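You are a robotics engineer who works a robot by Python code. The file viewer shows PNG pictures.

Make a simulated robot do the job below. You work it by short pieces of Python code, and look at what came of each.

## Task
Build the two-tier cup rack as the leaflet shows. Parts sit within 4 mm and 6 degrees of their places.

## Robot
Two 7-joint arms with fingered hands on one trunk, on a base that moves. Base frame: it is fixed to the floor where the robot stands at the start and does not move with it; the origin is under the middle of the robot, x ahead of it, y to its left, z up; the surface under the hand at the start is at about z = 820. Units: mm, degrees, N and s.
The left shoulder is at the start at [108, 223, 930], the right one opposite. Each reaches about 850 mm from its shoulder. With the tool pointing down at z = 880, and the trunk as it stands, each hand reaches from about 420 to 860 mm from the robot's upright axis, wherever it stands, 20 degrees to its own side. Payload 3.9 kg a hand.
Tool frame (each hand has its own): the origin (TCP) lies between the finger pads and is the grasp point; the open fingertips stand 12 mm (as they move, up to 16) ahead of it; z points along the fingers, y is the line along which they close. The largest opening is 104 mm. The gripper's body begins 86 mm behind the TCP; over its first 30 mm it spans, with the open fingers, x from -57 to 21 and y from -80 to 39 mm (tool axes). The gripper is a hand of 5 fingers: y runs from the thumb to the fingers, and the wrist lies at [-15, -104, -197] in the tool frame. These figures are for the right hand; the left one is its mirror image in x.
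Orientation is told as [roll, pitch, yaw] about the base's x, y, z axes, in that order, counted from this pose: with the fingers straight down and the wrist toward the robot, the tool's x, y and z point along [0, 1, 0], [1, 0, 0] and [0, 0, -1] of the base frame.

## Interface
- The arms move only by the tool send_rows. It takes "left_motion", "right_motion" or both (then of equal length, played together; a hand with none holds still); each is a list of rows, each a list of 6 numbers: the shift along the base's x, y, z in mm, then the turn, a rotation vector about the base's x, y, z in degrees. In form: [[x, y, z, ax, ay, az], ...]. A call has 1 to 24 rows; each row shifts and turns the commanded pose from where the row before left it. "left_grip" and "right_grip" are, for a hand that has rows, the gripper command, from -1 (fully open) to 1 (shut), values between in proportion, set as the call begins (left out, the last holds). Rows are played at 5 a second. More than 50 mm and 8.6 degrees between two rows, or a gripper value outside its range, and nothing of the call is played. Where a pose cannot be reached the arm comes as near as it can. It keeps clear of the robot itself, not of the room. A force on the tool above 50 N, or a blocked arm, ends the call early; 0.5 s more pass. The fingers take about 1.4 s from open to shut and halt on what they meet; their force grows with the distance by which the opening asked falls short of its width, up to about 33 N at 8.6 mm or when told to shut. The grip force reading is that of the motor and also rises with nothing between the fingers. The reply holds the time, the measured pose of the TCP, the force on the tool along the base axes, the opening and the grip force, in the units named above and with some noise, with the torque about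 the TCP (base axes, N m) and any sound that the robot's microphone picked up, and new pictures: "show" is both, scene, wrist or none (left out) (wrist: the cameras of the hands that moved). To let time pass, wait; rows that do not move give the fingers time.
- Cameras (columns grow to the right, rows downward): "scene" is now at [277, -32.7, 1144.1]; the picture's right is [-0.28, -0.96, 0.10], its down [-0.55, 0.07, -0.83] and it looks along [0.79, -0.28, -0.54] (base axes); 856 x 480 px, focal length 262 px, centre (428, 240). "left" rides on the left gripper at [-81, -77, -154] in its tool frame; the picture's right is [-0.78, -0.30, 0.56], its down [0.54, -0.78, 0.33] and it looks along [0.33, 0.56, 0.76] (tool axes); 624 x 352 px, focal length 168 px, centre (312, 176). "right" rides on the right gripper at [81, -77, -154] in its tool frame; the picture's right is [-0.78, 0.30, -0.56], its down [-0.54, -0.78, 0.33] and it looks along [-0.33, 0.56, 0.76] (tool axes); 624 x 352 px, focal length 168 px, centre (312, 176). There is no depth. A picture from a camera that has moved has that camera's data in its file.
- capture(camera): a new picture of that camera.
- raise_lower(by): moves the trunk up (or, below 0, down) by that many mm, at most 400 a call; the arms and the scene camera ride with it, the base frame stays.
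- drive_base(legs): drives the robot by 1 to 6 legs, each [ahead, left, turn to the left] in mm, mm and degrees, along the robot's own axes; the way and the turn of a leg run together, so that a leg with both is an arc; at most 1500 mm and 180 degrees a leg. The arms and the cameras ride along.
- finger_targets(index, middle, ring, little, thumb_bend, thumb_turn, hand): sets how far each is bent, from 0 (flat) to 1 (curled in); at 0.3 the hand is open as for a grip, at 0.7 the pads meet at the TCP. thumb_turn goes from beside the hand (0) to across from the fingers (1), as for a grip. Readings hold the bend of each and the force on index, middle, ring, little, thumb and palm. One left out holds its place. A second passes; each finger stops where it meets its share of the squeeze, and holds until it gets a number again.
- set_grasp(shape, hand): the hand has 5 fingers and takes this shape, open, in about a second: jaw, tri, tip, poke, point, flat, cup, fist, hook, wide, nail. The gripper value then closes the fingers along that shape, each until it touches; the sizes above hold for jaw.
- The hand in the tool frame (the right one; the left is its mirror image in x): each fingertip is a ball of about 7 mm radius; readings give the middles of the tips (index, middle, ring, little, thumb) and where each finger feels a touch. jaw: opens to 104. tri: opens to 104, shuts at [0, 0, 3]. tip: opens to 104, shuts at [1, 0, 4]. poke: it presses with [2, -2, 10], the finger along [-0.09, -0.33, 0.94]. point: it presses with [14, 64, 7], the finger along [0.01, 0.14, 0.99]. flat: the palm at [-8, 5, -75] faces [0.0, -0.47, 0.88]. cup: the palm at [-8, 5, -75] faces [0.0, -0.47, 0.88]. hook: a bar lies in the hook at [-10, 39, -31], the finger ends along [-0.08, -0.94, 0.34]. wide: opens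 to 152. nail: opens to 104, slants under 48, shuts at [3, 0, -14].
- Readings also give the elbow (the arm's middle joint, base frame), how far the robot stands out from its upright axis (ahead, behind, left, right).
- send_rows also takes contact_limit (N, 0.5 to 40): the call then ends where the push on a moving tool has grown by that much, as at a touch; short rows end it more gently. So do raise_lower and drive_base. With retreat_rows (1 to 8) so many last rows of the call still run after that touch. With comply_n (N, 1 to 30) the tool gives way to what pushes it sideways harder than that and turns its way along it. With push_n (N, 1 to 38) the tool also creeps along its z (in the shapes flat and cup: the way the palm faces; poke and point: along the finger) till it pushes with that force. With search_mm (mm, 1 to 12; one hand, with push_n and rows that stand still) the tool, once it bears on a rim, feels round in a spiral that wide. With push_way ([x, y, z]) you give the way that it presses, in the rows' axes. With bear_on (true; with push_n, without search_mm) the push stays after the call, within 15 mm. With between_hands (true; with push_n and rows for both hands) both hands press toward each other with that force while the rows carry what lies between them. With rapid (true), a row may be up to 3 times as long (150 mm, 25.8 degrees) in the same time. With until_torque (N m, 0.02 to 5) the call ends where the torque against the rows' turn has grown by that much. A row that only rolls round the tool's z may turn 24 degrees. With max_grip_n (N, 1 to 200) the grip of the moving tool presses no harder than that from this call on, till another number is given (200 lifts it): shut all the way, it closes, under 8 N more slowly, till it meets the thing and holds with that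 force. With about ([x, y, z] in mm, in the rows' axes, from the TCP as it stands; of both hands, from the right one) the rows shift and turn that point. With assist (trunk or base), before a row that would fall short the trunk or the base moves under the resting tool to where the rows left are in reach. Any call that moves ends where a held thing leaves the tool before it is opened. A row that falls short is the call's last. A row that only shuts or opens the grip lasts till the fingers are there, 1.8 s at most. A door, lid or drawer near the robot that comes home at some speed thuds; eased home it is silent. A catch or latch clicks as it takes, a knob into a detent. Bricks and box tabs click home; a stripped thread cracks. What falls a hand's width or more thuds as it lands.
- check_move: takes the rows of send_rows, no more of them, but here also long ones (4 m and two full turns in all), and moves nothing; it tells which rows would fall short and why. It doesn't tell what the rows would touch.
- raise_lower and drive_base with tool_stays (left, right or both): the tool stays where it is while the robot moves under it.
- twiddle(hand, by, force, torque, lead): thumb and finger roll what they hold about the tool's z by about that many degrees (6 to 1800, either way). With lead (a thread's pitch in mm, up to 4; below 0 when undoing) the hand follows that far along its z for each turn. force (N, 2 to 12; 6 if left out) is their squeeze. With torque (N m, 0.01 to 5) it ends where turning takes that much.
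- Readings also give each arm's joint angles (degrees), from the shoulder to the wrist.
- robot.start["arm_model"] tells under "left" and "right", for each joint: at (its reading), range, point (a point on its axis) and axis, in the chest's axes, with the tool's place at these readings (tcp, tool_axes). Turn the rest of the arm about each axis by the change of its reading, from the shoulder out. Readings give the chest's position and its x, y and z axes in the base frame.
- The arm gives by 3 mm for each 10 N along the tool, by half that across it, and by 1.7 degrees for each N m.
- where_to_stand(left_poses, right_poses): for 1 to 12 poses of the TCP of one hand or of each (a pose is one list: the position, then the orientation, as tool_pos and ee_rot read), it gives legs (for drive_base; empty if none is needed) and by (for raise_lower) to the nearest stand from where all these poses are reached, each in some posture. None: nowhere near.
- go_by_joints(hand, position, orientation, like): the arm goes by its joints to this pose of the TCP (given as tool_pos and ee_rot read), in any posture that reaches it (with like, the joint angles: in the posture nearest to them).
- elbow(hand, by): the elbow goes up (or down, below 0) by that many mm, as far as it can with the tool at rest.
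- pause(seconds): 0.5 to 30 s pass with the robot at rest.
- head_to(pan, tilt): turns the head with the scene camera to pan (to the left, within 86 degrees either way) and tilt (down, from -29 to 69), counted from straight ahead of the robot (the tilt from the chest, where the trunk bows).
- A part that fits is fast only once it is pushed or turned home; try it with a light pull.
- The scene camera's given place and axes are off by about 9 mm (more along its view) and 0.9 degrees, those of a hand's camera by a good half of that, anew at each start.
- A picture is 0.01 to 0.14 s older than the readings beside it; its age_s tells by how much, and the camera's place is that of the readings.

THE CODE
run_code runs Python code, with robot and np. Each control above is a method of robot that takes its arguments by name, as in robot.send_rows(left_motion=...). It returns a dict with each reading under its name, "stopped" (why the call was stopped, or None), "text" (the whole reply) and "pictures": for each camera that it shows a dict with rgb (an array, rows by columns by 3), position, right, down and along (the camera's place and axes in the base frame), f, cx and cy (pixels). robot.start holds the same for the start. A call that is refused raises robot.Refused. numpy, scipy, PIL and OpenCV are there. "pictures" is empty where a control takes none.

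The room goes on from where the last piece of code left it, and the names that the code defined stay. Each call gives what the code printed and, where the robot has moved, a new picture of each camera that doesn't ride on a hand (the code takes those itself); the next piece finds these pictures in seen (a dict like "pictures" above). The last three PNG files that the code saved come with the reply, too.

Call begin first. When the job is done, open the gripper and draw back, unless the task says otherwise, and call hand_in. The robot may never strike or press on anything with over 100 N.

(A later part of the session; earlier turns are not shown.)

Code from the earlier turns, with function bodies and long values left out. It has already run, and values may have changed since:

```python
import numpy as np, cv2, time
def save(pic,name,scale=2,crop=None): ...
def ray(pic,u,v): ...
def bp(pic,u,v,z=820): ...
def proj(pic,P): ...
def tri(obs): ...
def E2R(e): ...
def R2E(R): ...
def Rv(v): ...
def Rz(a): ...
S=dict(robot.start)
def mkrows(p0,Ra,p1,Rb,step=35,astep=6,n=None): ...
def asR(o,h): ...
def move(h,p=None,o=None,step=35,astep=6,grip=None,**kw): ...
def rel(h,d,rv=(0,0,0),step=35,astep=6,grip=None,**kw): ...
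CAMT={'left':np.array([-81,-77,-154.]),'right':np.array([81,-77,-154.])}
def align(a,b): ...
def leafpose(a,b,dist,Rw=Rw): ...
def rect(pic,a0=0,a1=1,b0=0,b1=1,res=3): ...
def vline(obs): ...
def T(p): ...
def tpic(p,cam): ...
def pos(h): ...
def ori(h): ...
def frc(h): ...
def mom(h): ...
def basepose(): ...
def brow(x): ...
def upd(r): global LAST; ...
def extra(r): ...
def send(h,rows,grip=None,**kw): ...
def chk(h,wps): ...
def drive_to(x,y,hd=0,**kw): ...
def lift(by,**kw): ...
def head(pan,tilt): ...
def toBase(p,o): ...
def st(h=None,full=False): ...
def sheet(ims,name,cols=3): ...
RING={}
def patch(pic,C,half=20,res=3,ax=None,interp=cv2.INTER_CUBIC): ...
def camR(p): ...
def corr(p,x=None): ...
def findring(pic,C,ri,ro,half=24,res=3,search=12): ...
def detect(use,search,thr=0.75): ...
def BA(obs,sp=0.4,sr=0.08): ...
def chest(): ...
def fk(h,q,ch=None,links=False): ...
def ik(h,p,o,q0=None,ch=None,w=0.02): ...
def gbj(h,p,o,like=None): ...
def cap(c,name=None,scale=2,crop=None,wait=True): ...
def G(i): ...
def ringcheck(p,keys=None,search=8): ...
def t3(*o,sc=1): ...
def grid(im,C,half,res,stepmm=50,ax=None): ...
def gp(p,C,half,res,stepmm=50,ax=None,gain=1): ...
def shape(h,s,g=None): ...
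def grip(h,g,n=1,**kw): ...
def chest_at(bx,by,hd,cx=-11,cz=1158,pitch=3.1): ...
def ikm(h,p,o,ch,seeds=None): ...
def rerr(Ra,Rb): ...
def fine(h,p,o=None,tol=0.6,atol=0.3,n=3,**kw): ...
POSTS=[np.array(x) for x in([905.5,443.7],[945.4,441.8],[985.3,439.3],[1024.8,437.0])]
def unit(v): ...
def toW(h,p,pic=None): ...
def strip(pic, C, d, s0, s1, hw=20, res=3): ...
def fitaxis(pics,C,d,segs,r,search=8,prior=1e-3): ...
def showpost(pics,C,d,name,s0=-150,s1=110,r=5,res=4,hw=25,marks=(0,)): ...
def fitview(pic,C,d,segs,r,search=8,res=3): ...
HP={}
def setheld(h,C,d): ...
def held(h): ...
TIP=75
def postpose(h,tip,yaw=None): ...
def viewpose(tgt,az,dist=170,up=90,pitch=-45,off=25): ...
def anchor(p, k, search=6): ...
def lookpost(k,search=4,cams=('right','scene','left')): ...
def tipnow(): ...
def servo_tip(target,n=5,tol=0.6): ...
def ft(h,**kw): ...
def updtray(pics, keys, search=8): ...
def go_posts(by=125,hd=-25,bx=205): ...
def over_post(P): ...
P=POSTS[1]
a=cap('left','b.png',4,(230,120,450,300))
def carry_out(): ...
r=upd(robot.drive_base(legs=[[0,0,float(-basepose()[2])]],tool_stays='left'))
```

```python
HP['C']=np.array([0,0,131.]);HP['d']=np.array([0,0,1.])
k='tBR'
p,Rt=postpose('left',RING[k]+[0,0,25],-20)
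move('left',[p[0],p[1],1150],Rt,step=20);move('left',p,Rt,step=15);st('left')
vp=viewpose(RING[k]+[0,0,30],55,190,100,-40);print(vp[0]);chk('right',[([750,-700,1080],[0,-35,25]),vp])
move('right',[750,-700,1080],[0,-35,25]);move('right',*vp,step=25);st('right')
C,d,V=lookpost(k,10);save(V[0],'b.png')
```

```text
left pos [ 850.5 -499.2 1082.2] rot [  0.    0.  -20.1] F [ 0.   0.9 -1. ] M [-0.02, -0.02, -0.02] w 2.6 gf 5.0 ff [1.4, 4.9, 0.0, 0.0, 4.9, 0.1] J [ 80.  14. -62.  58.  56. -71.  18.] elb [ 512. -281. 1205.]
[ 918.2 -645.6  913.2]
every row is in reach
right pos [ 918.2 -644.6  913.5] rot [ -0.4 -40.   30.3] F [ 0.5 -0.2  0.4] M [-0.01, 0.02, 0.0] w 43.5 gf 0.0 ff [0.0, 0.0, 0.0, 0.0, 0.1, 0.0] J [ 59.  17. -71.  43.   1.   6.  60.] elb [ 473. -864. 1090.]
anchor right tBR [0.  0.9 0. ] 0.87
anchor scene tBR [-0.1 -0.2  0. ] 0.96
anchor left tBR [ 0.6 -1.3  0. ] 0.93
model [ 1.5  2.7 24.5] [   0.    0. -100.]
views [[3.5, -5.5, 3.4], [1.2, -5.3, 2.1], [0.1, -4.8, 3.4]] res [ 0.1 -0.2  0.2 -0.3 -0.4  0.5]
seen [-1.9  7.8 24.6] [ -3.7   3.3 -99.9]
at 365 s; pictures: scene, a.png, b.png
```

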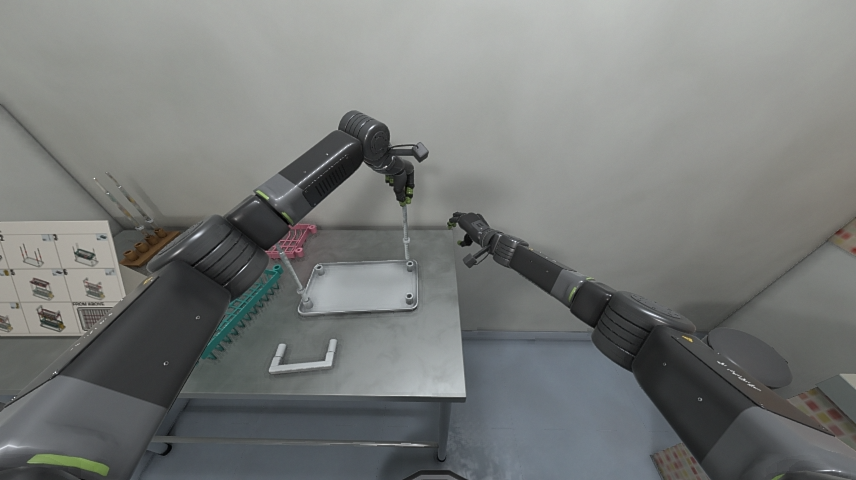

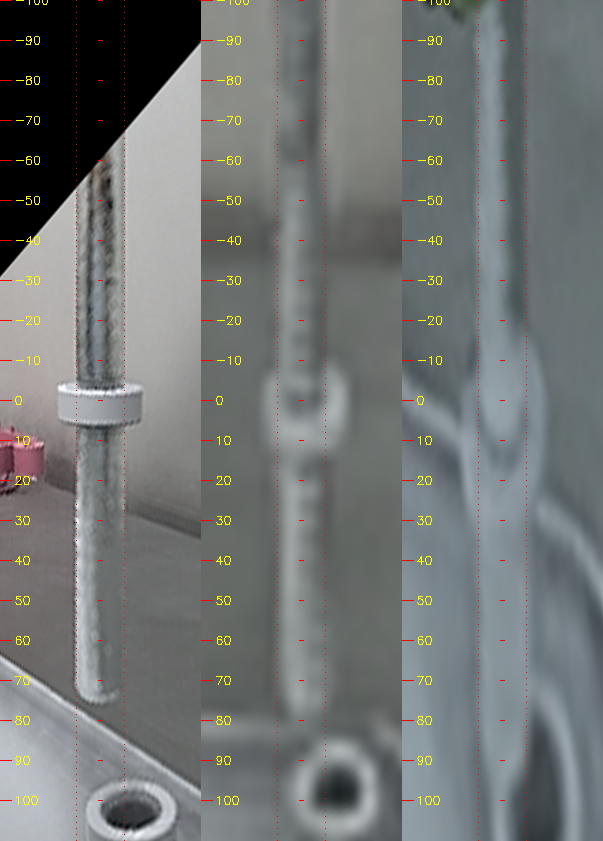

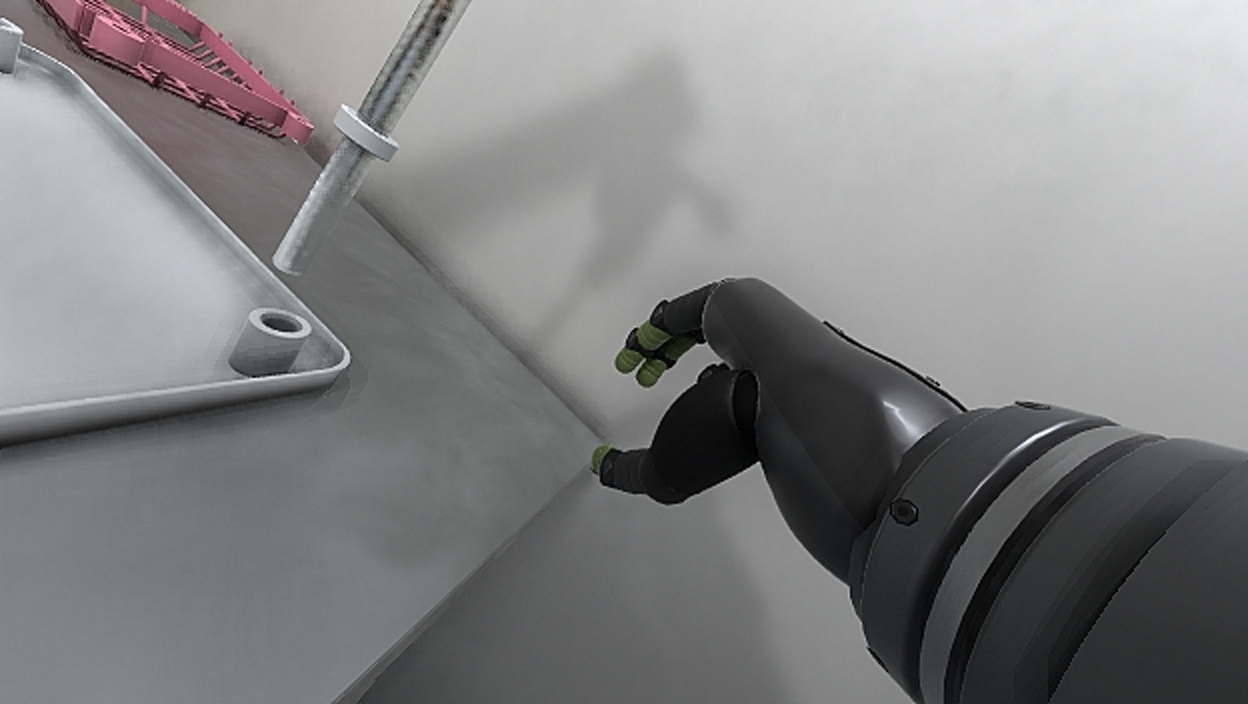

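```python
setheld('left',C,d)
p,Rt=postpose('left',RING[k]+[0,0,10]);move('left',p,Rt,step=4,astep=1);servo_tip(RING[k]+[0,0,8])
C,d,V=lookpost(k,4);st('left')
```

```text
in tool [  2.2  -1.5 131. ] [ 1.8 -4.6 99.9]
servo 3 [ 0.2 -0.2 -0.2]
anchor right tBR [0.1 1.7 0. ] 0.82
anchor scene tBR [-1.  -0.2  0. ] 0.74
no ring tBR left 0.44558608531951904
model [ 0.3 -0.1  7.9] [  -0.4   -0.3 -100. ]
views [[-0.2, -3.1, 3.9], [-1.7, -2.7, 2.0], [-2.6, -3.1, 3.0]] res [ 0.2  0.1  0.4  0.1 -0.6 -0. ]
seen [-1.9  2.5  8. ] [  -2.1   -0.1 -100. ]
left pos [ 846.8 -496.5 1065.6] rot [ -1.3  -2.5 -20.2] F [ 0.  -0.3 -0.2] M [-0.01, -0.01, 0.02] w 2.4 gf 5.0 ff [3.1, 6.3, 0.0, 0.0, 4.6, 0.0] J [ 77.  17. -62.  64.  55. -68.  21.] elb [ 508. -263. 1182.]
at 370 s; pictures: scene, a.png
```

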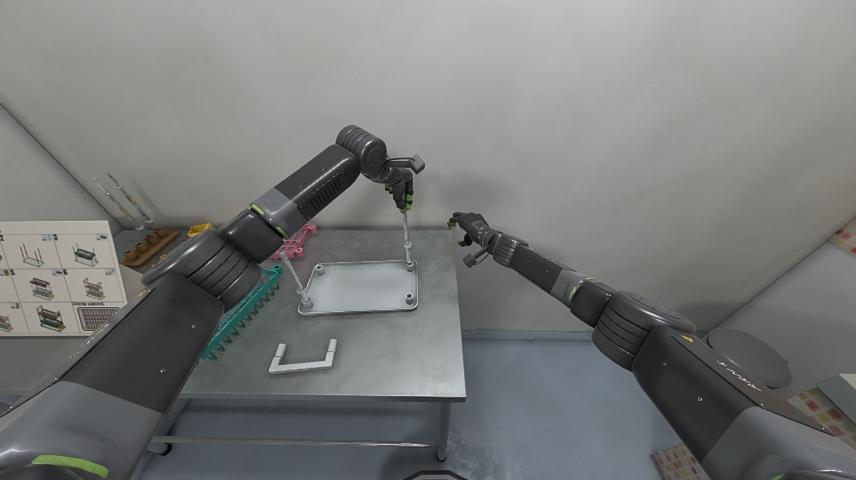

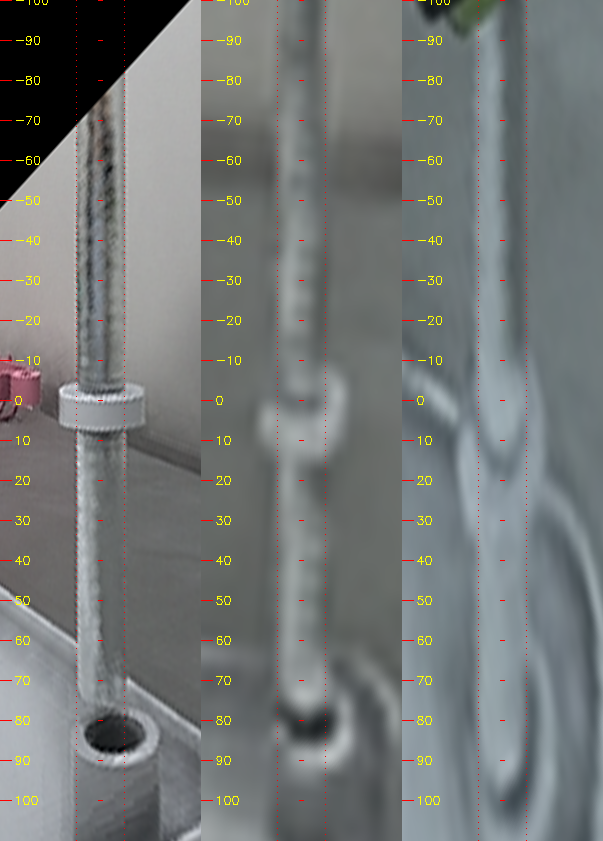

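```python
setheld('left',C,d)
p,Rt=postpose('left',RING[k]+[0,0,5]);move('left',p,Rt,step=4,astep=1);servo_tip(RING[k]+[0,0,5])
C,d,V=lookpost(k,4);st('left')
```

```text
in tool [  4.2  -3.1 130.9] [ 1.4 -6.3 99.8]
servo 2 [0.3 0.4 0.9]
anchor right tBR [0.5 1.  0. ] 0.87
anchor scene tBR [-1.1 -0.2  0. ] 0.74
no ring tBR left 0.3645627200603485
model [0.4 0.3 5.5] [   0.1   -0.2 -100. ]
views [[-0.1, 0.4, 4.0], [1.0, 1.0, 2.1], [-1.4, -0.6, 3.3]] res [ 0.4  0.4  0.8  0.7 -1.4 -0.8]
seen [0.2 0.  5.5] [   0.4   -0.2 -100. ]
left pos [ 844.5 -498.5 1063.1] rot [ -0.9  -3.7 -20.1] F [-0.1  0.9 -1.3] M [-0.01, 0.02, 0.04] w 1.4 gf 5.1 ff [2.9, 6.8, 0.1, 0.1, 5.3, 0.0] J [ 76.  18. -62.  66.  53. -67.  23.] elb [ 507. -261. 1182.]
at 372 s; pictures: scene, a.png
```

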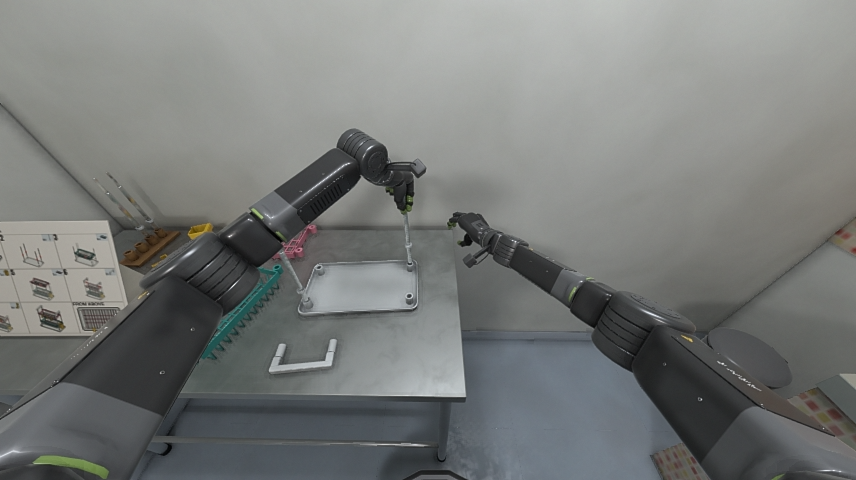

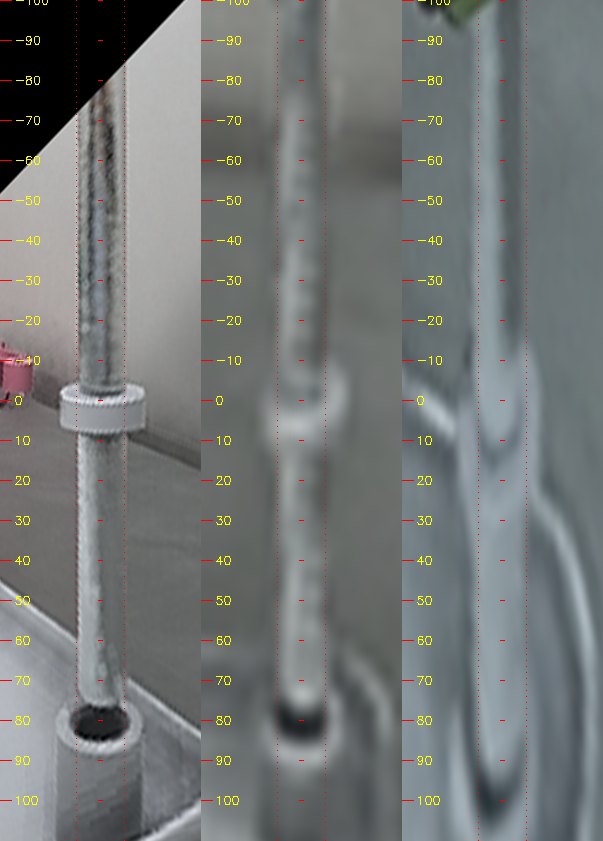

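```python
def insert(k):
    for i in range(12):
        e=RING[k]-tipnow()
        if e[2]>25.5: break
        r=send('left',[[e[0]*0.2,e[1]*0.2,-2,0,0,0]]*2,contact_limit=3)
        print(tipnow()-RING[k],frc('left'),S['left_finger forces'])
        if r['stopped']: return False
    r=send('left',[[0,0,-1,0,0,0]]*8,contact_limit=6);print(tipnow()-RING[k]);st('left',True)
    return 'snap' in r['text']
print(insert(k))
C,d,V=lookpost(k,4)
```

```text
[1.4 0.6 1.7] [ 0.2 -0.3 -0.7] [2.9, 6.6, 0.0, 0.0, 5.4, 0.0]
[-1.3  1.  -3. ] [-1.1 -0.2  0.3] [2.8, 6.7, 0.1, 0.0, 5.4, 0.1]
[ 0.2 -0.  -7.7] [ 0.2 -1.  -0.3] [2.9, 6.8, 0.1, 0.0, 5.3, 0.0]
[ -0.2   0.6 -11.5] [ 0.4 -0.2  0.1] [3.0, 6.3, 0.0, 0.1, 4.9, 0.0]
[  0.6  -0.6 -13. ] [ 0.2 -0.3 -0.5] [3.1, 6.2, 0.1, 0.1, 4.9, 0.0]
[ -0.2  -0.4 -19.8] [ 0.3  0.2 -0.7] [3.1, 6.2, 0.2, 0.0, 4.8, 0.1]
[  0.8  -0.7 -22.9] [-0.2 -0.4 -0.1] [3.1, 6.1, 0.1, 0.1, 4.9, 0.0]
[ -0.9  -0.9 -27.5] [-0.4  0.6 -0.6] [3.1, 6.2, 0.0, 0.0, 4.9, 0.1]
  >> heard: snap | stopped in row 8 (left hand): the force on the tool changed by as much as was asked; the commanded pose now lies on the row's line, as far along as the tool got
STOP stopped in row 8 (left hand): the force on the tool changed by as much as was asked; the commanded pose now lies on the row's line, as far along as the tool got
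[  0.9   0.6 -31.1]
left pos [ 844.7 -498.1 1026.5] rot [ -0.9  -3.8 -20.1] F [-0.4  0.2  0.5] M [0.02, -0.03, -0.02] w 3.4 gf 7.2 ff [2.6, 7.6, 0.1, 0.1, 7.0, 0.0] J [ 73.  18. -63.  66.  52. -63.  23.] elb [ 501. -258. 1167.]
   tips [[-9.0, 2.8, 3.5], [9.3, 9.6, 3.9], [25.0, -4.8, -64.9], [36.6, -6.3, -70.1], [-0.4, -9.0, 2.3]] bend [0.7, 0.68, 1.0, 1.0, 0.68, 1.0] [('left_touch', [[-3.7, 3.7, 4.2], [5.1, 7.3, 4.0], None, None, [0.2, -2.7, 2.8]])]
True
no ring tBR right 0.36440572142601013
no ring tBR scene 0.49155035614967346
no ring tBR left 0.3900938630104065
model [  0.4   0.8 -30.7] [   0.3   -0.2 -100. ]
views [[0.1, -0.7, 5.7], [0.9, 0.7, 1.6], [0.5, -0.1, 3.4]] res [ 0.   0.1  0.   0.2 -0.1 -0.2]
seen [ -1.1   0.2 -30.7] [  -0.2   -0.1 -100. ]
at 381 s; pictures: scene, a.png
```

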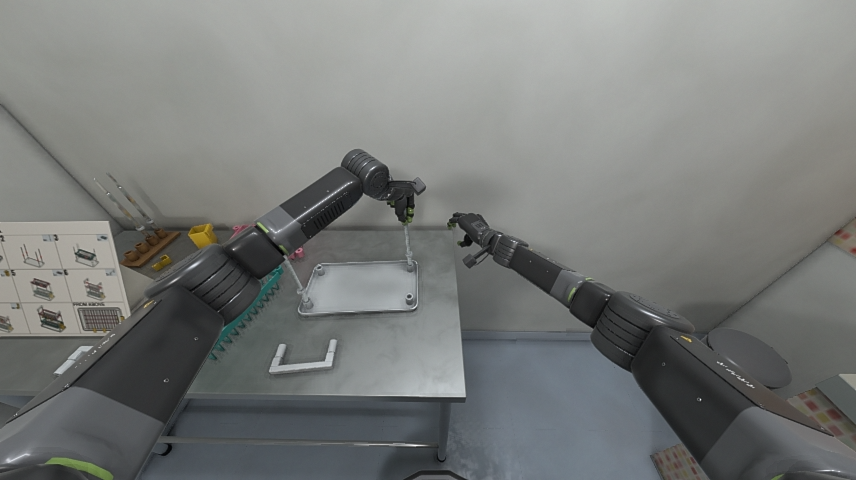

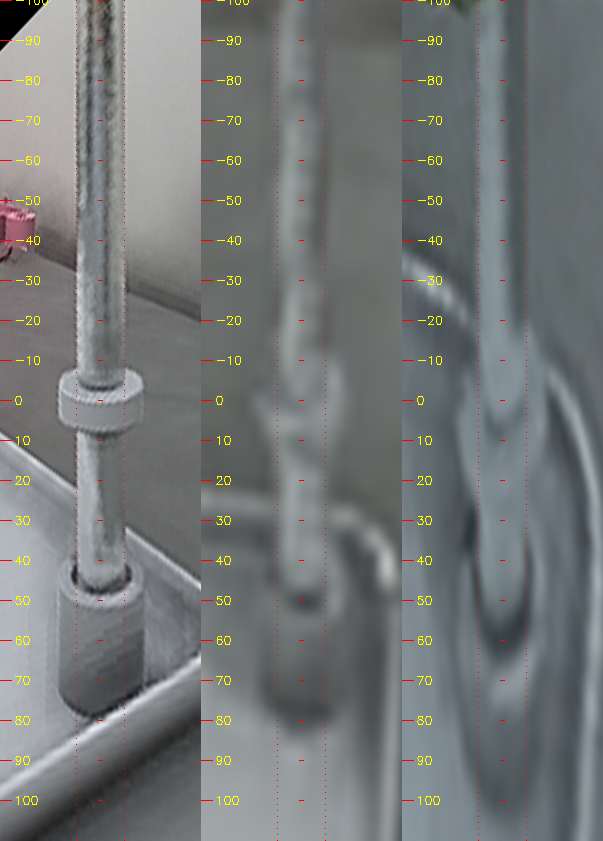

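```python
def release_post():
    grip('left',0.4);st('left')
    rel('left',[0,0,100],step=10,contact_limit=4);st('left')
release_post()
move('right',[750,-720,1080],[0,-35,25],step=25);b=cap('right');s=cap('scene');a=cap('left')
updtray([a,b,s],['tBL','tFR'])
def park():
    bx,by,hd=basepose()
    move('right',[620,by-270,1200],[0,-25,10])
    p=pos('left');move('left',[p[0],p[1],1200],[0,0,-10])
    move('left',[720,by+240,1220],[0,0,0]);st()
park()
go_posts(); st()
```

```text
left pos [ 845.  -496.8 1026.8] rot [ -0.9  -3.8 -20.1] F [-0.  -0.2  0. ] M [-0.0, 0.01, -0.03] w 32.9 gf 0.0 ff [0.1, 0.1, 0.0, 0.0, 0.0, 0.0] J [ 73.  19. -63.  66.  52. -63.  23.] elb [ 500. -258. 1165.]
left pos [ 845.8 -498.4 1125.8] rot [ -0.9  -3.8 -20.2] F [ 0.   0.  -0.7] M [0.0, -0.03, 0.03] w 32.9 gf 0.1 ff [0.1, 0.1, 0.1, 0.0, 0.0, 0.0] J [ 82.  17. -60.  64.  56. -73.  21.] elb [ 511. -268. 1211.]
{'tBL': [-2.2, -2.6], 'tFR': [-2.3, -0.8]}
{'tBL': [-0.6, 2.7], 'tFR': [-1.8, 2.3]}
{'tBL': [-0.8, -1.2], 'tFR': [-1.5, 0.1]}
tray [ 780.7 -359. ] 2.13 rms 1.95 {'tFL': [713.5, -219.1], 'tBL': [837.4, -214.5], 'tFR': [724.1, -503.5], 'tBR': [848.0, -498.9]}
left pos [ 720.1 -327.  1220.5] rot [ 0.  -0.1  0.3] F [-1.1  0.9  0.1] M [-0.02, -0.01, 0.01] w 32.9 gf 0.0 ff [0.0, 0.1, 0.0, 0.0, 0.1, 0.0] J [ 86.  44. -53.  96.  62. -98.  41.] elb [ 442. -129. 1248.]
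right pos [ 620.2 -838.8 1201.1] rot [ -0.4 -25.   10.3] F [-0.2  0.2  0.3] M [-0.02, -0.01, 0.02] w 43.5 gf 0.2 ff [0.1, 0.0, 0.0, 0.0, 0.1, 0.1] J [ 90.  81. -71. 135.  58. -60.  53.] elb [  265. -1114.  1262.]
base [218.4 124.1 -26. ]
left pos [ 805.1  107.5 1221.1] rot [  0.1  -0.2 -25.8] F [ 0.5  0.4 -0.4] M [-0.03, -0.01, 0.0] w 32.9 gf 0.1 ff [0.0, 0.1, 0.0, 0.0, 0.0, 0.1] J [ 86.  44. -53.  96.  62. -98.  41.] elb [ 641.  406. 1250.]
right pos [ 490.4 -305.7 1201.3] rot [ -0.4 -24.9 -15.8] F [-0.6  0.1  0.4] M [0.02, 0.01, 0.02] w 43.5 gf 0.0 ff [0.0, 0.0, 0.0, 0.0, 0.0, 0.1] J [ 90.  81. -71. 135.  58. -60.  53.] elb [  52. -399. 1261.]
at 403 s; pictures: scene
```

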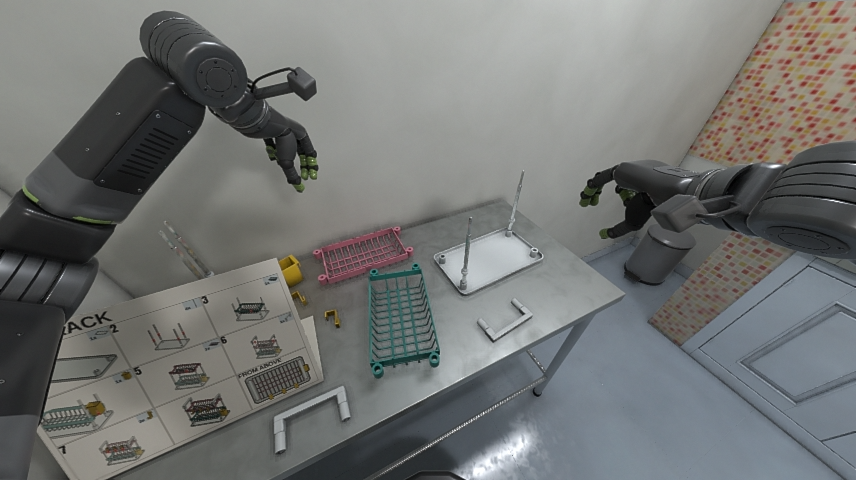

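```python
P=POSTS[2]
chk('left',[([860,300,1200],[0,0,20]),([*P,1135],[0,0,55]),([*P,1037],[0,0,55]),([*P,1165],[0,0,55])])
a=over_post(P)
sheet([gp(a,[*P,1092],15,10,5),gp(a,[*P,905],30,5,5)],'a.png',2)
move('left',[*P,1037],[0,0,55],step=10,contact_limit=4); fine('left',[*P,1037],[0,0,55]); st('left',True)
a=cap('left','b.png',4,(230,120,450,300))
```

```text
every row is in reach
left pos [ 984.   440.5 1123.8] rot [ 0.3  0.1 55.1] F [-0.2 -0.1 -0.6] M [0.0, -0.03, 0.0] w 29.1 gf 0.0 ff [0.0, 0.0, 0.0, 0.0, 0.1, 0.0] J [ 84.  50. -58.  48.  32. -95.  67.] elb [ 632.  441. 1239.]
left pos [ 984.6  438.9 1036.5] rot [ 0.  -0.1 55.1] F [-0.8  0.1  0.1] M [-0.04, 0.01, -0.01] w 29.1 gf 0.0 ff [0.1, 0.0, 0.0, 0.0, 0.1, 0.0] J [ 75.  52. -61.  50.  36. -87.  75.] elb [ 619.  451. 1208.]
   tips [[-8.5, 21.0, 3.7], [9.4, 21.0, 4.4], [25.1, -7.2, -54.1], [35.7, -7.9, -62.3], [0.5, -22.7, 3.4]] bend [0.59, 0.59, 0.95, 0.96, 0.59, 1.0] []
at 420 s; pictures: scene, a.png, b.png
```

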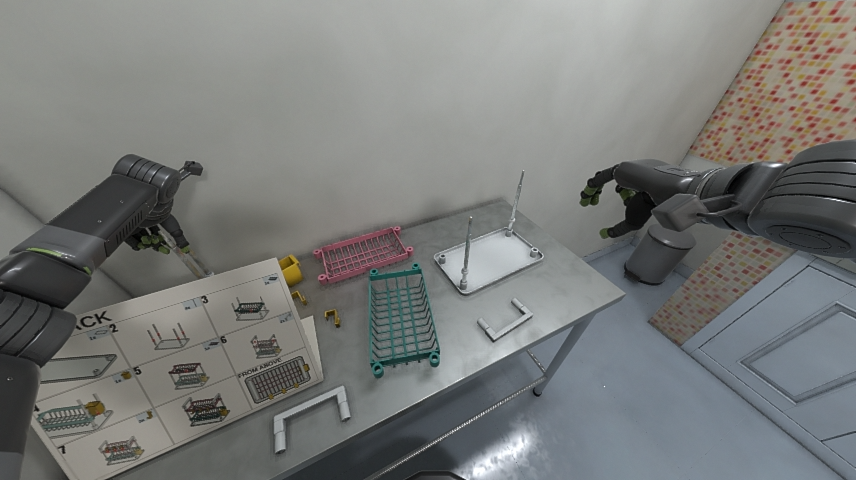

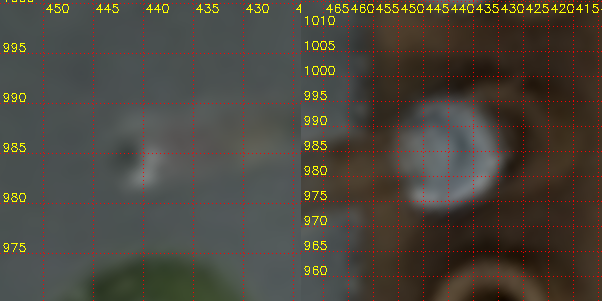

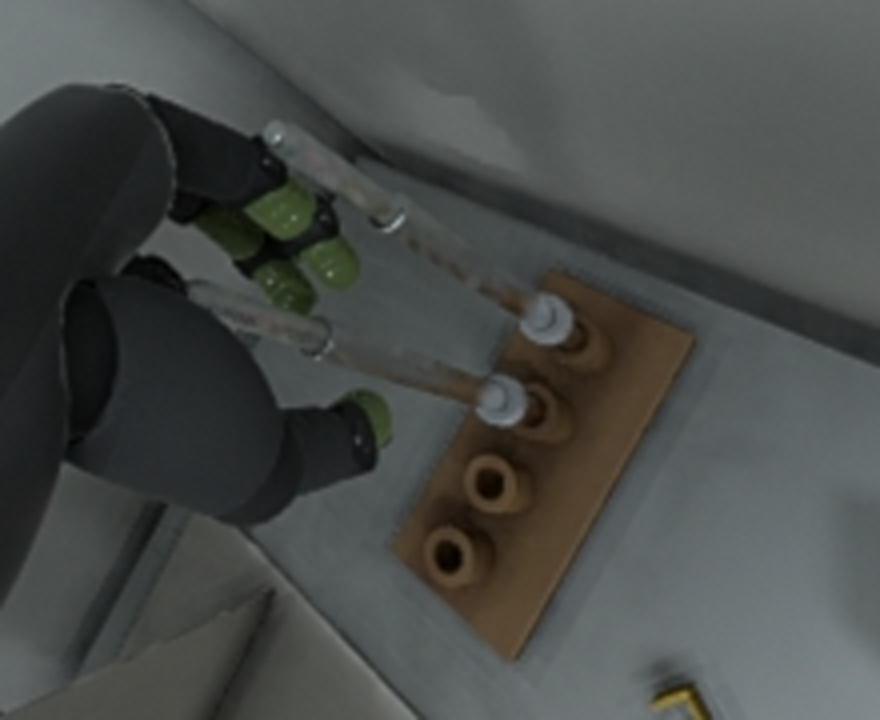

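```python
def take_post():
    grip('left',1,max_grip_n=7); grip('left',1,4); st('left',True)
    rel('left',[0,0,15],step=5,contact_limit=6)
    r=rel('left',[0,0,65],step=8,contact_limit=6); st('left',True)
    a=cap('left','c.png',4,(230,120,450,300)); print(S['left_mean force'])
    return r['stopped'] is None and S['left_finger forces'][4]>2
ok=take_post();print(ok)
if ok:
    carry_out()
    drive_to(190,-60,basepose()[2]); st('left')
    r=upd(robot.drive_base(legs=[[0,0,float(-basepose()[2])]],tool_stays='left'));extra(r);print(basepose())
    drive_to(185,-330,0,tool_stays='left'); st()
```

```text
left pos [ 984.6  439.1 1036.5] rot [ 0.  -0.1 55.1] F [ 0.3 -0.1  0.2] M [-0.0, 0.06, 0.01] w 3.6 gf 5.0 ff [2.2, 3.6, 0.1, 0.0, 4.6, 0.1] J [ 75.  52. -61.  50.  36. -87.  75.] elb [ 619.  451. 1208.]
   tips [[-8.6, 9.1, 3.8], [8.7, 10.1, 3.9], [25.3, -5.2, -63.6], [35.6, -7.2, -68.1], [0.9, -10.1, 3.5]] bend [0.69, 0.68, 1.0, 1.0, 0.68, 1.0] [('left_touch', [[-4.7, 6.0, 4.2], [5.6, 5.2, 4.6], None, None, [-0.2, -3.4, 3.0]])]
left pos [ 983.8  439.6 1116.5] rot [ 0.  -0.1 55.1] F [-0.1  0.5 -0.3] M [-0.02, 0.0, 0.01] w 3.9 gf 5.3 ff [1.6, 3.6, 0.0, 0.1, 4.7, 0.0] J [ 83.  51. -60.  49.  34. -94.  69.] elb [ 626.  442. 1240.]
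   tips [[-9.2, 8.4, 3.3], [9.4, 8.2, 3.9], [24.7, -5.4, -63.9], [36.4, -5.8, -69.2], [-0.3, -10.6, 2.8]] bend [0.69, 0.69, 1.0, 1.0, 0.68, 1.0] [('left_touch', [[-3.0, 4.2, 4.3], [4.3, 4.0, 4.2], None, None, [0.5, -4.8, 2.4]])]
[-0.02, -0.03, -0.26]
True
left pos [ 860.2   80.9 1168.6] rot [  0.1   0.4 -20.3] F [ 0.2 -0.   0.4] M [0.02, 0.04, -0.01] w 4.4 gf 5.1 ff [1.5, 4.0, 0.0, 0.0, 4.7, 0.0] J [ 82.  38. -56.  84.  53. -92.  41.] elb [ 649.  374. 1229.]
   tips [[-9.2, 8.4, 3.3], [9.0, 7.6, 3.5], [24.7, -5.4, -63.9], [36.4, -5.8, -69.2], [-0.3, -10.6, 2.8]] bend [0.69, 0.7, 1.0, 1.0, 0.68, 1.0] [('left_touch', [[-5.1, 5.1, 3.9], [4.6, 3.6, 3.9], None, None, [0.0, -5.4, 2.6]])]
base [191.1 -61.1 -26.3]
left pos [ 830.8 -107.2 1168.7] rot [  0.1   0.4 -20.3] F [ 0.6 -0.1 -0.5] M [0.02, 0.01, 0.02] w 4.4 gf 4.7 ff [1.6, 4.0, 0.0, 0.0, 4.6, 0.0] J [ 82.  38. -56.  84.  53. -92.  41.] elb [ 619.  187. 1227.]
[190.2 -60.2   0. ]
base [ 185.2 -322.6   -0.2]
left pos [ 831.7 -101.6 1169.5] rot [  0.2   0.5 -20.2] F [ 0.1 -0.4  0.3] M [0.03, 0.02, -0.02] w 4.4 gf 4.8 ff [1.9, 4.0, 0.0, 0.1, 4.4, 0.1] J [ 84.  30. -52.  63.  64. -81.   5.] elb [ 487.   49. 1235.]
right pos [ 618.4 -593.6 1200.7] rot [ -0.3 -24.8  10.1] F [-0.3  0.4  0.5] M [-0.01, -0.01, 0.03] w 43.5 gf 0.1 ff [0.0, 0.0, 0.1, 0.1, 0.0, 0.0] J [ 92.  81. -72. 135.  58. -61.  52.] elb [ 261. -867. 1261.]
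at 448 s; pictures: scene, c.png
```

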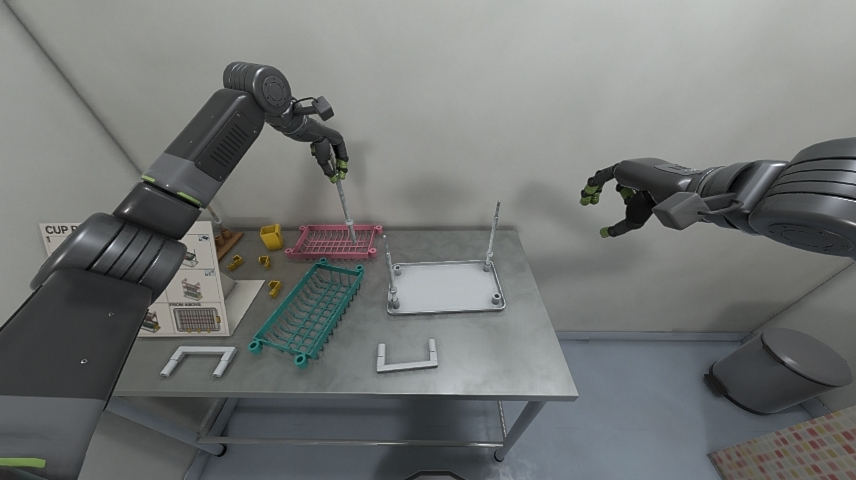

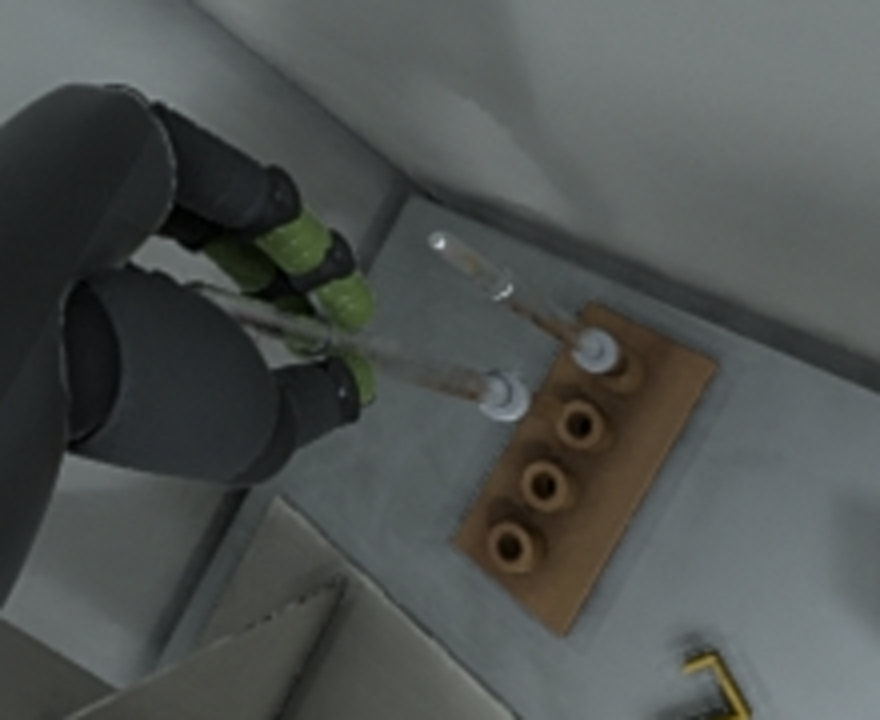

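```python
HP['C']=np.array([0,0,131.]);HP['d']=np.array([0,0,1.])
k='tBL'
p,Rt=postpose('left',RING[k]+[0,0,22],-20)
move('left',[p[0],p[1],1160],Rt,step=20);move('left',p,Rt,step=15);st('left')
vp=viewpose(RING[k]+[0,0,30],45,190,115,-40);print(vp[0],vp[0]+vp[1]@[-15,-104,-197],vp[0]+vp[1]@CAMT['right'])
chk('right',[([700,-450,1050],[0,-40,20]),([740,-420,950],vp[1]),vp])
move('right',[700,-450,1050],[0,-40,20]);move('right',[740,-420,950],vp[1]);move('right',*vp,step=20);st('right')
C,d,V=lookpost(k,10);save(V[0],'b.png')
```

```text
left pos [ 836.6 -213.4 1078.1] rot [ -0.2   0.  -19.8] F [-0.1 -0.3  0.3] M [0.02, -0.0, -0.02] w 4.4 gf 4.8 ff [1.9, 4.1, 0.1, 0.0, 4.5, 0.1] J [ 76.  21. -57.  66.  54. -73.  18.] elb [ 502.    0. 1187.]
[ 879.2 -370.9  928.2] [ 690.5 -455.6 1012.3] [ 703.1 -348.8  996.7]
every row is in reach
right pos [ 879.6 -371.3  927.3] rot [ -0.1 -40.1  20. ] F [-0.2 -0.2  0.4] M [0.01, 0.0, 0.02] w 43.5 gf 0.0 ff [0.0, 0.0, 0.1, 0.1, 0.0, 0.0] J [ 58.  21. -79.  64. -25. -23.  93.] elb [ 462. -645. 1092.]
anchor right tBL [-0.4  0.6  0. ] 0.85
anchor scene tBL [-0.2 -1.2  0. ] 0.93
anchor left tBL [-1.5 -0.2  0. ] 0.78
model [-1.9  2.1 20.5] [  -0.2   -0.5 -100. ]
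views [[1.9, 3.2, 3.5], [0.1, 3.4, 1.8], [1.1, 3.1, 3.2]] res [ 0.1  0.1  0.1  0.1 -0.3 -0.1]
seen [-0.8 -1.2 20.5] [  -1.4   -2.8 -100. ]
at 458 s; pictures: scene, a.png, b.png
```

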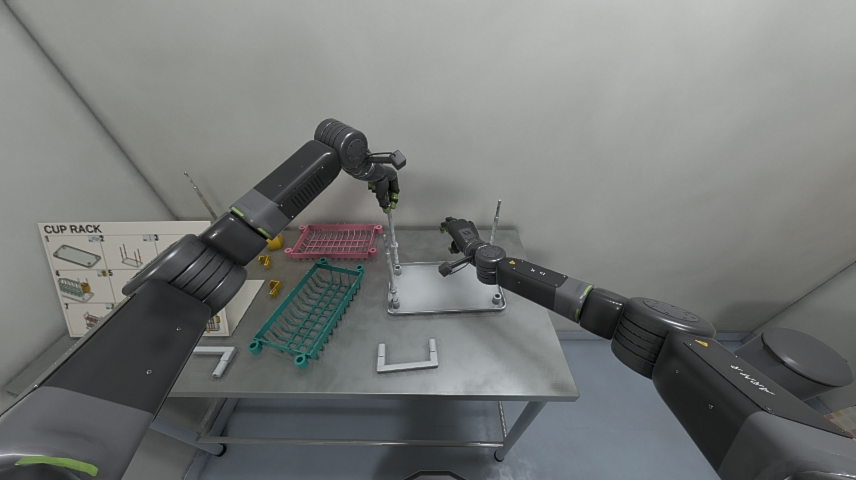

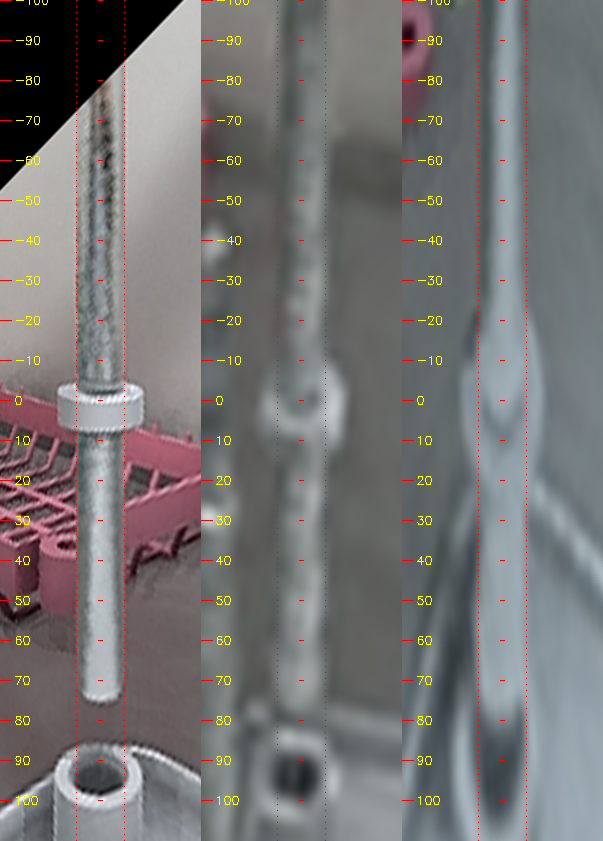

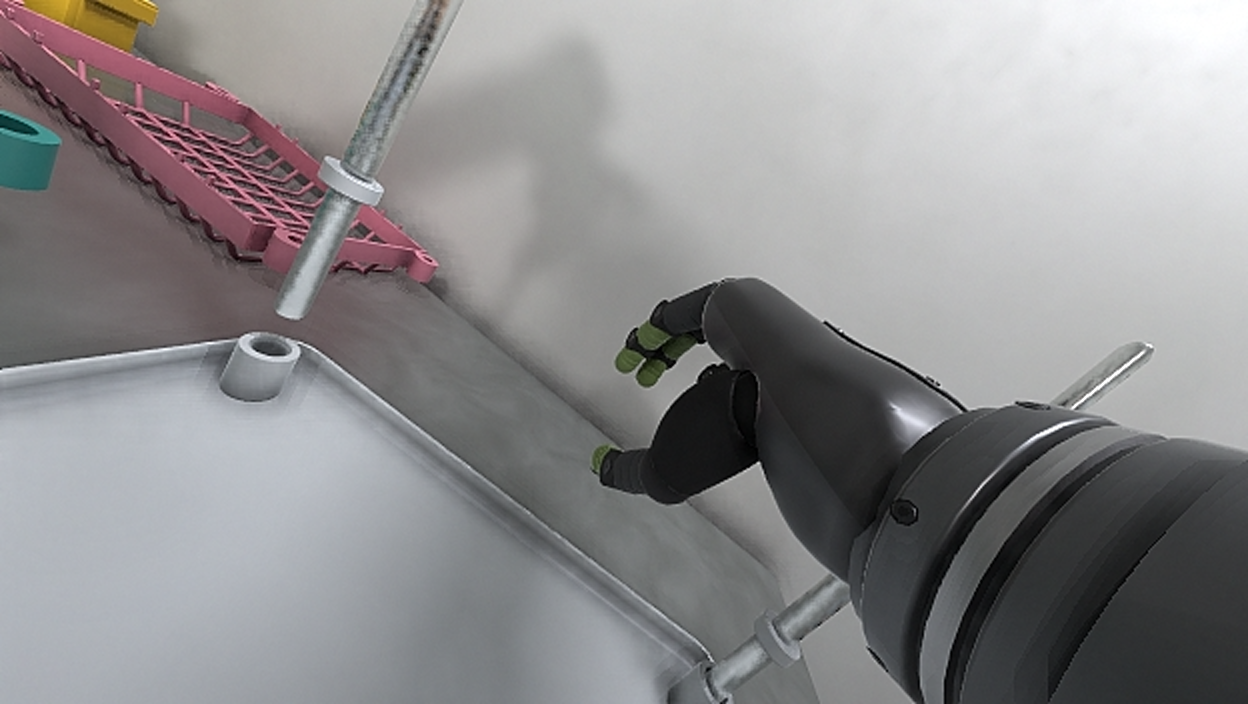

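```python
def align_insert(k,C,d):
    for it in range(4):
        setheld('left',C,d)
        p,Rt=postpose('left',RING[k]+[0,0,7]);move('left',p,Rt,step=4,astep=1);servo_tip(RING[k]+[0,0,7])
        C,d,V=lookpost(k,4)
        e=C+d*TIP-RING[k]
        if np.linalg.norm(e[:2])<1.3 and np.linalg.norm(d[:2])<0.02:
            setheld('left',C,d)
            return insert(k)
    return False
print(align_insert(k,C,d))
C,d,V=lookpost(k,4)
```

```text
in tool [ -0.8   2.5 131. ] [ -2.6  -0.4 100. ]
servo 4 [-1.4 -1.7  0.1]
anchor right tBL [-0.5  0.7  0. ] 0.84
anchor scene tBL [-1.7 -0.9  0. ] 0.74
no ring tBL left 0
model [-1.4 -1.5  7. ] [   0.6    0.2 -100. ]
views [[-0.1, 0.5, 3.4], [0.3, 0.8, 2.4], [-1.0, -1.0, 3.4]] res [ 0.4  0.6  0.4  0.6 -0.8 -1. ]
seen [-1.9 -1.9  7. ] [   0.7    0.1 -100. ]
in tool [ -1.2   2.  131. ] [ -2.7  -0.3 100. ]
servo 0 [-0.  -0.4  0.3]
anchor right tBL [-0.   1.4  0. ] 0.81
anchor scene tBL [-1.1 -1.3  0. ] 0.73
no ring tBL left 0.40392011404037476
model [ 0.2 -0.8  7.6] [  -0.4    0.1 -100. ]
views [[-1.0, -1.0, 3.0], [-1.1, -0.0, 2.1], [-0.6, -0.3, 3.2]] res [-0.1 -0.1 -0.1 -0.1  0.3  0.1]
seen [-1.6 -1.2  7.6] [  -1.3   -0.7 -100. ]
in tool [ -1.5   0.9 131. ] [-3.7 -0.8 99.9]
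servo 4 [0.4 0.7 0.1]
anchor right tBL [0.5 1.2 0. ] 0.79
anchor scene tBL [-0.3 -0.7  0. ] 0.77
no ring tBL left 0.555486261844635
model [0.3 0.6 7. ] [   0.4    0.2 -100. ]
views [[1.1, 1.0, 3.4], [2.4, 2.4, 2.3], [3.0, 3.0, 3.3]] res [-0.4 -0.5 -0.3 -0.4  0.8  0.8]
seen [-0.7 -2.4  7. ] [   0.3    0.1 -100. ]
in tool [ -4.6   1.1 130.9] [-3.8 -0.8 99.9]
servo 4 [-0.2  0.4  1.2]
anchor right tBL [-0.3  0.6  0. ] 0.79
anchor scene tBL [ 0.6 -0.4  0. ] 0.91
anchor left tBL [ 0.7 -1.2  0. ] 0.75
model [-0.2  0.3  8.3] [   0.3    0.1 -100. ]
views [[0.4, 0.4, 3.8], [-0.1, -1.0, 2.1], [-1.2, -1.3, 3.6]] res [ 0.4  0.4  0.4  0.4 -0.9 -0.6]
seen [1.6 2.  8.3] [   1.     0.8 -100. ]
False
anchor right tBL [-0.3  0.6  0. ] 0.79
anchor scene tBL [ 0.5 -0.7  0. ] 0.89
anchor left tBL [ 0.7 -1.2  0. ] 0.75
model [-0.2  0.4  8.2] [   0.3    0.1 -100. ]
views [[0.7, 0.3, 3.5], [0.4, -1.0, 2.0], [-1.0, -1.4, 3.4]] res [ 0.4  0.4  0.4  0.4 -1.  -0.6]
seen [1.3 2.1 8.2] [   1.     1.1 -100. ]
at 474 s; pictures: scene, a.png
```

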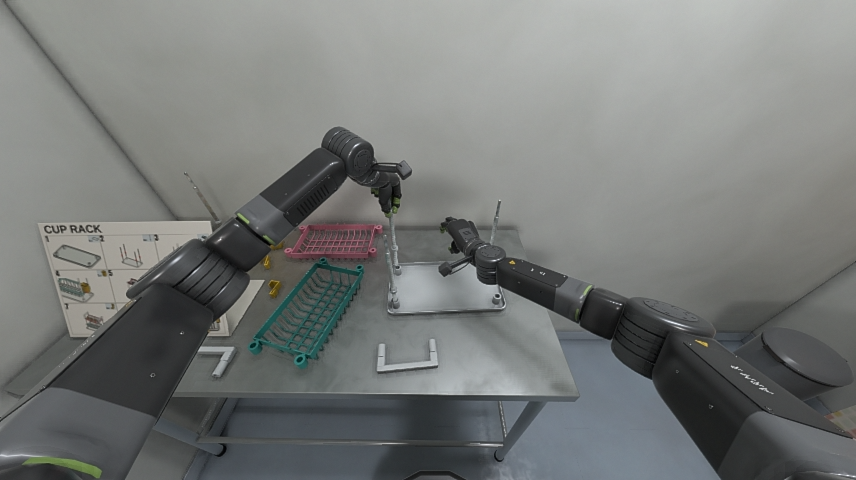

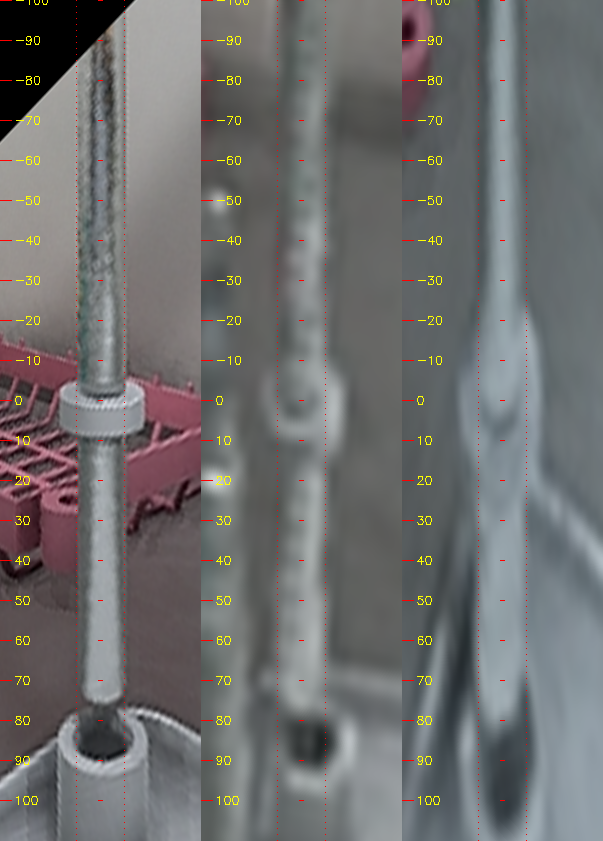

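```python
C0,d0=held('left');setheld('left',C0*0.3+C*0.7,unit(d0*0.3+d*0.7))
servo_tip(RING[k]+[0,0,4],tol=0.8)
print(insert(k))
C,d,V=lookpost(k,4)
```

```text
in tool [ -3.6   1.5 130.9] [ -3.   -0.6 100. ]
servo 4 [ 0.5 -0.6  0.2]
[ 2.   2.2 -0.5] [-0.5 -0.6 -0.6] [2.1, 4.1, 0.0, 0.1, 4.2, 0.0]
[-0.  -1.4 -4.8] [ 0.  -0.1 -0.1] [2.2, 4.0, 0.0, 0.1, 4.3, 0.0]
[ 1.7 -0.2 -8.5] [-0.7 -0.4 -0.6] [2.1, 3.8, 0.0, 0.1, 4.3, 0.0]
[ -1.8   0.5 -13.4] [-0.4 -0.  -0.7] [2.2, 4.0, 0.0, 0.1, 4.3, 0.0]
[ -0.5  -0.4 -16.8] [ 0.1 -0.1 -0.6] [2.2, 4.0, 0.0, 0.0, 4.4, 0.1]
[ -1.5  -0.1 -21.5] [ 0.3 -0.1  0.2] [2.1, 4.1, 0.1, 0.0, 4.3, 0.0]
[  0.7  -0.2 -25.6] [-0.3 -0.5 -1.5] [2.2, 3.9, 0.1, 0.0, 4.2, 0.0]
  >> heard: snap | stopped in row 8 (left hand): the force on the tool changed by as much as was asked; the commanded pose now lies on the row's line, as far along as the tool got
STOP stopped in row 8 (left hand): the force on the tool changed by as much as was asked; the commanded pose now lies on the row's line, as far along as the tool got
[ -1.   -1.6 -28.9]
left pos [ 833.4 -216.7 1028.7] rot [  2.1  -0.4 -19.7] F [1.6 1.5 1.3] M [0.02, 0.01, 0.01] w 4.6 gf 7.0 ff [3.4, 7.0, 0.0, 0.0, 5.9, 0.0] J [ 72.  21. -60.  68.  50. -69.  20.] elb [ 494.   -2. 1163.]
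   tips [[-9.5, 9.1, 4.2], [7.9, 8.5, 2.8], [24.6, -4.2, -66.4], [37.3, -5.9, -69.9], [0.7, -9.5, 3.1]] bend [0.69, 0.7, 1.0, 1.0, 0.68, 1.0] [('left_touch', [[-6.0, 4.9, 4.1], [4.5, 5.0, 5.1], None, None, [0.1, -4.0, 3.2]])]
True
no ring tBL right 0.41165176033973694
no ring tBL scene 0.5219505429267883
no ring tBL left 0
model [ -1.2  -1.7 -28.9] [   0.3    0.6 -100. ]
views [[-1.0, 0.4, 4.3], [-0.3, 1.9, 2.2], [-0.0, 1.2, 3.5]] res [-0.1 -0.1 -0.1 -0.   0.2  0.1]
seen [ -2.9  -4.1 -28.9] [   0.    -0.8 -100. ]
at 486 s; pictures: scene, a.png
```

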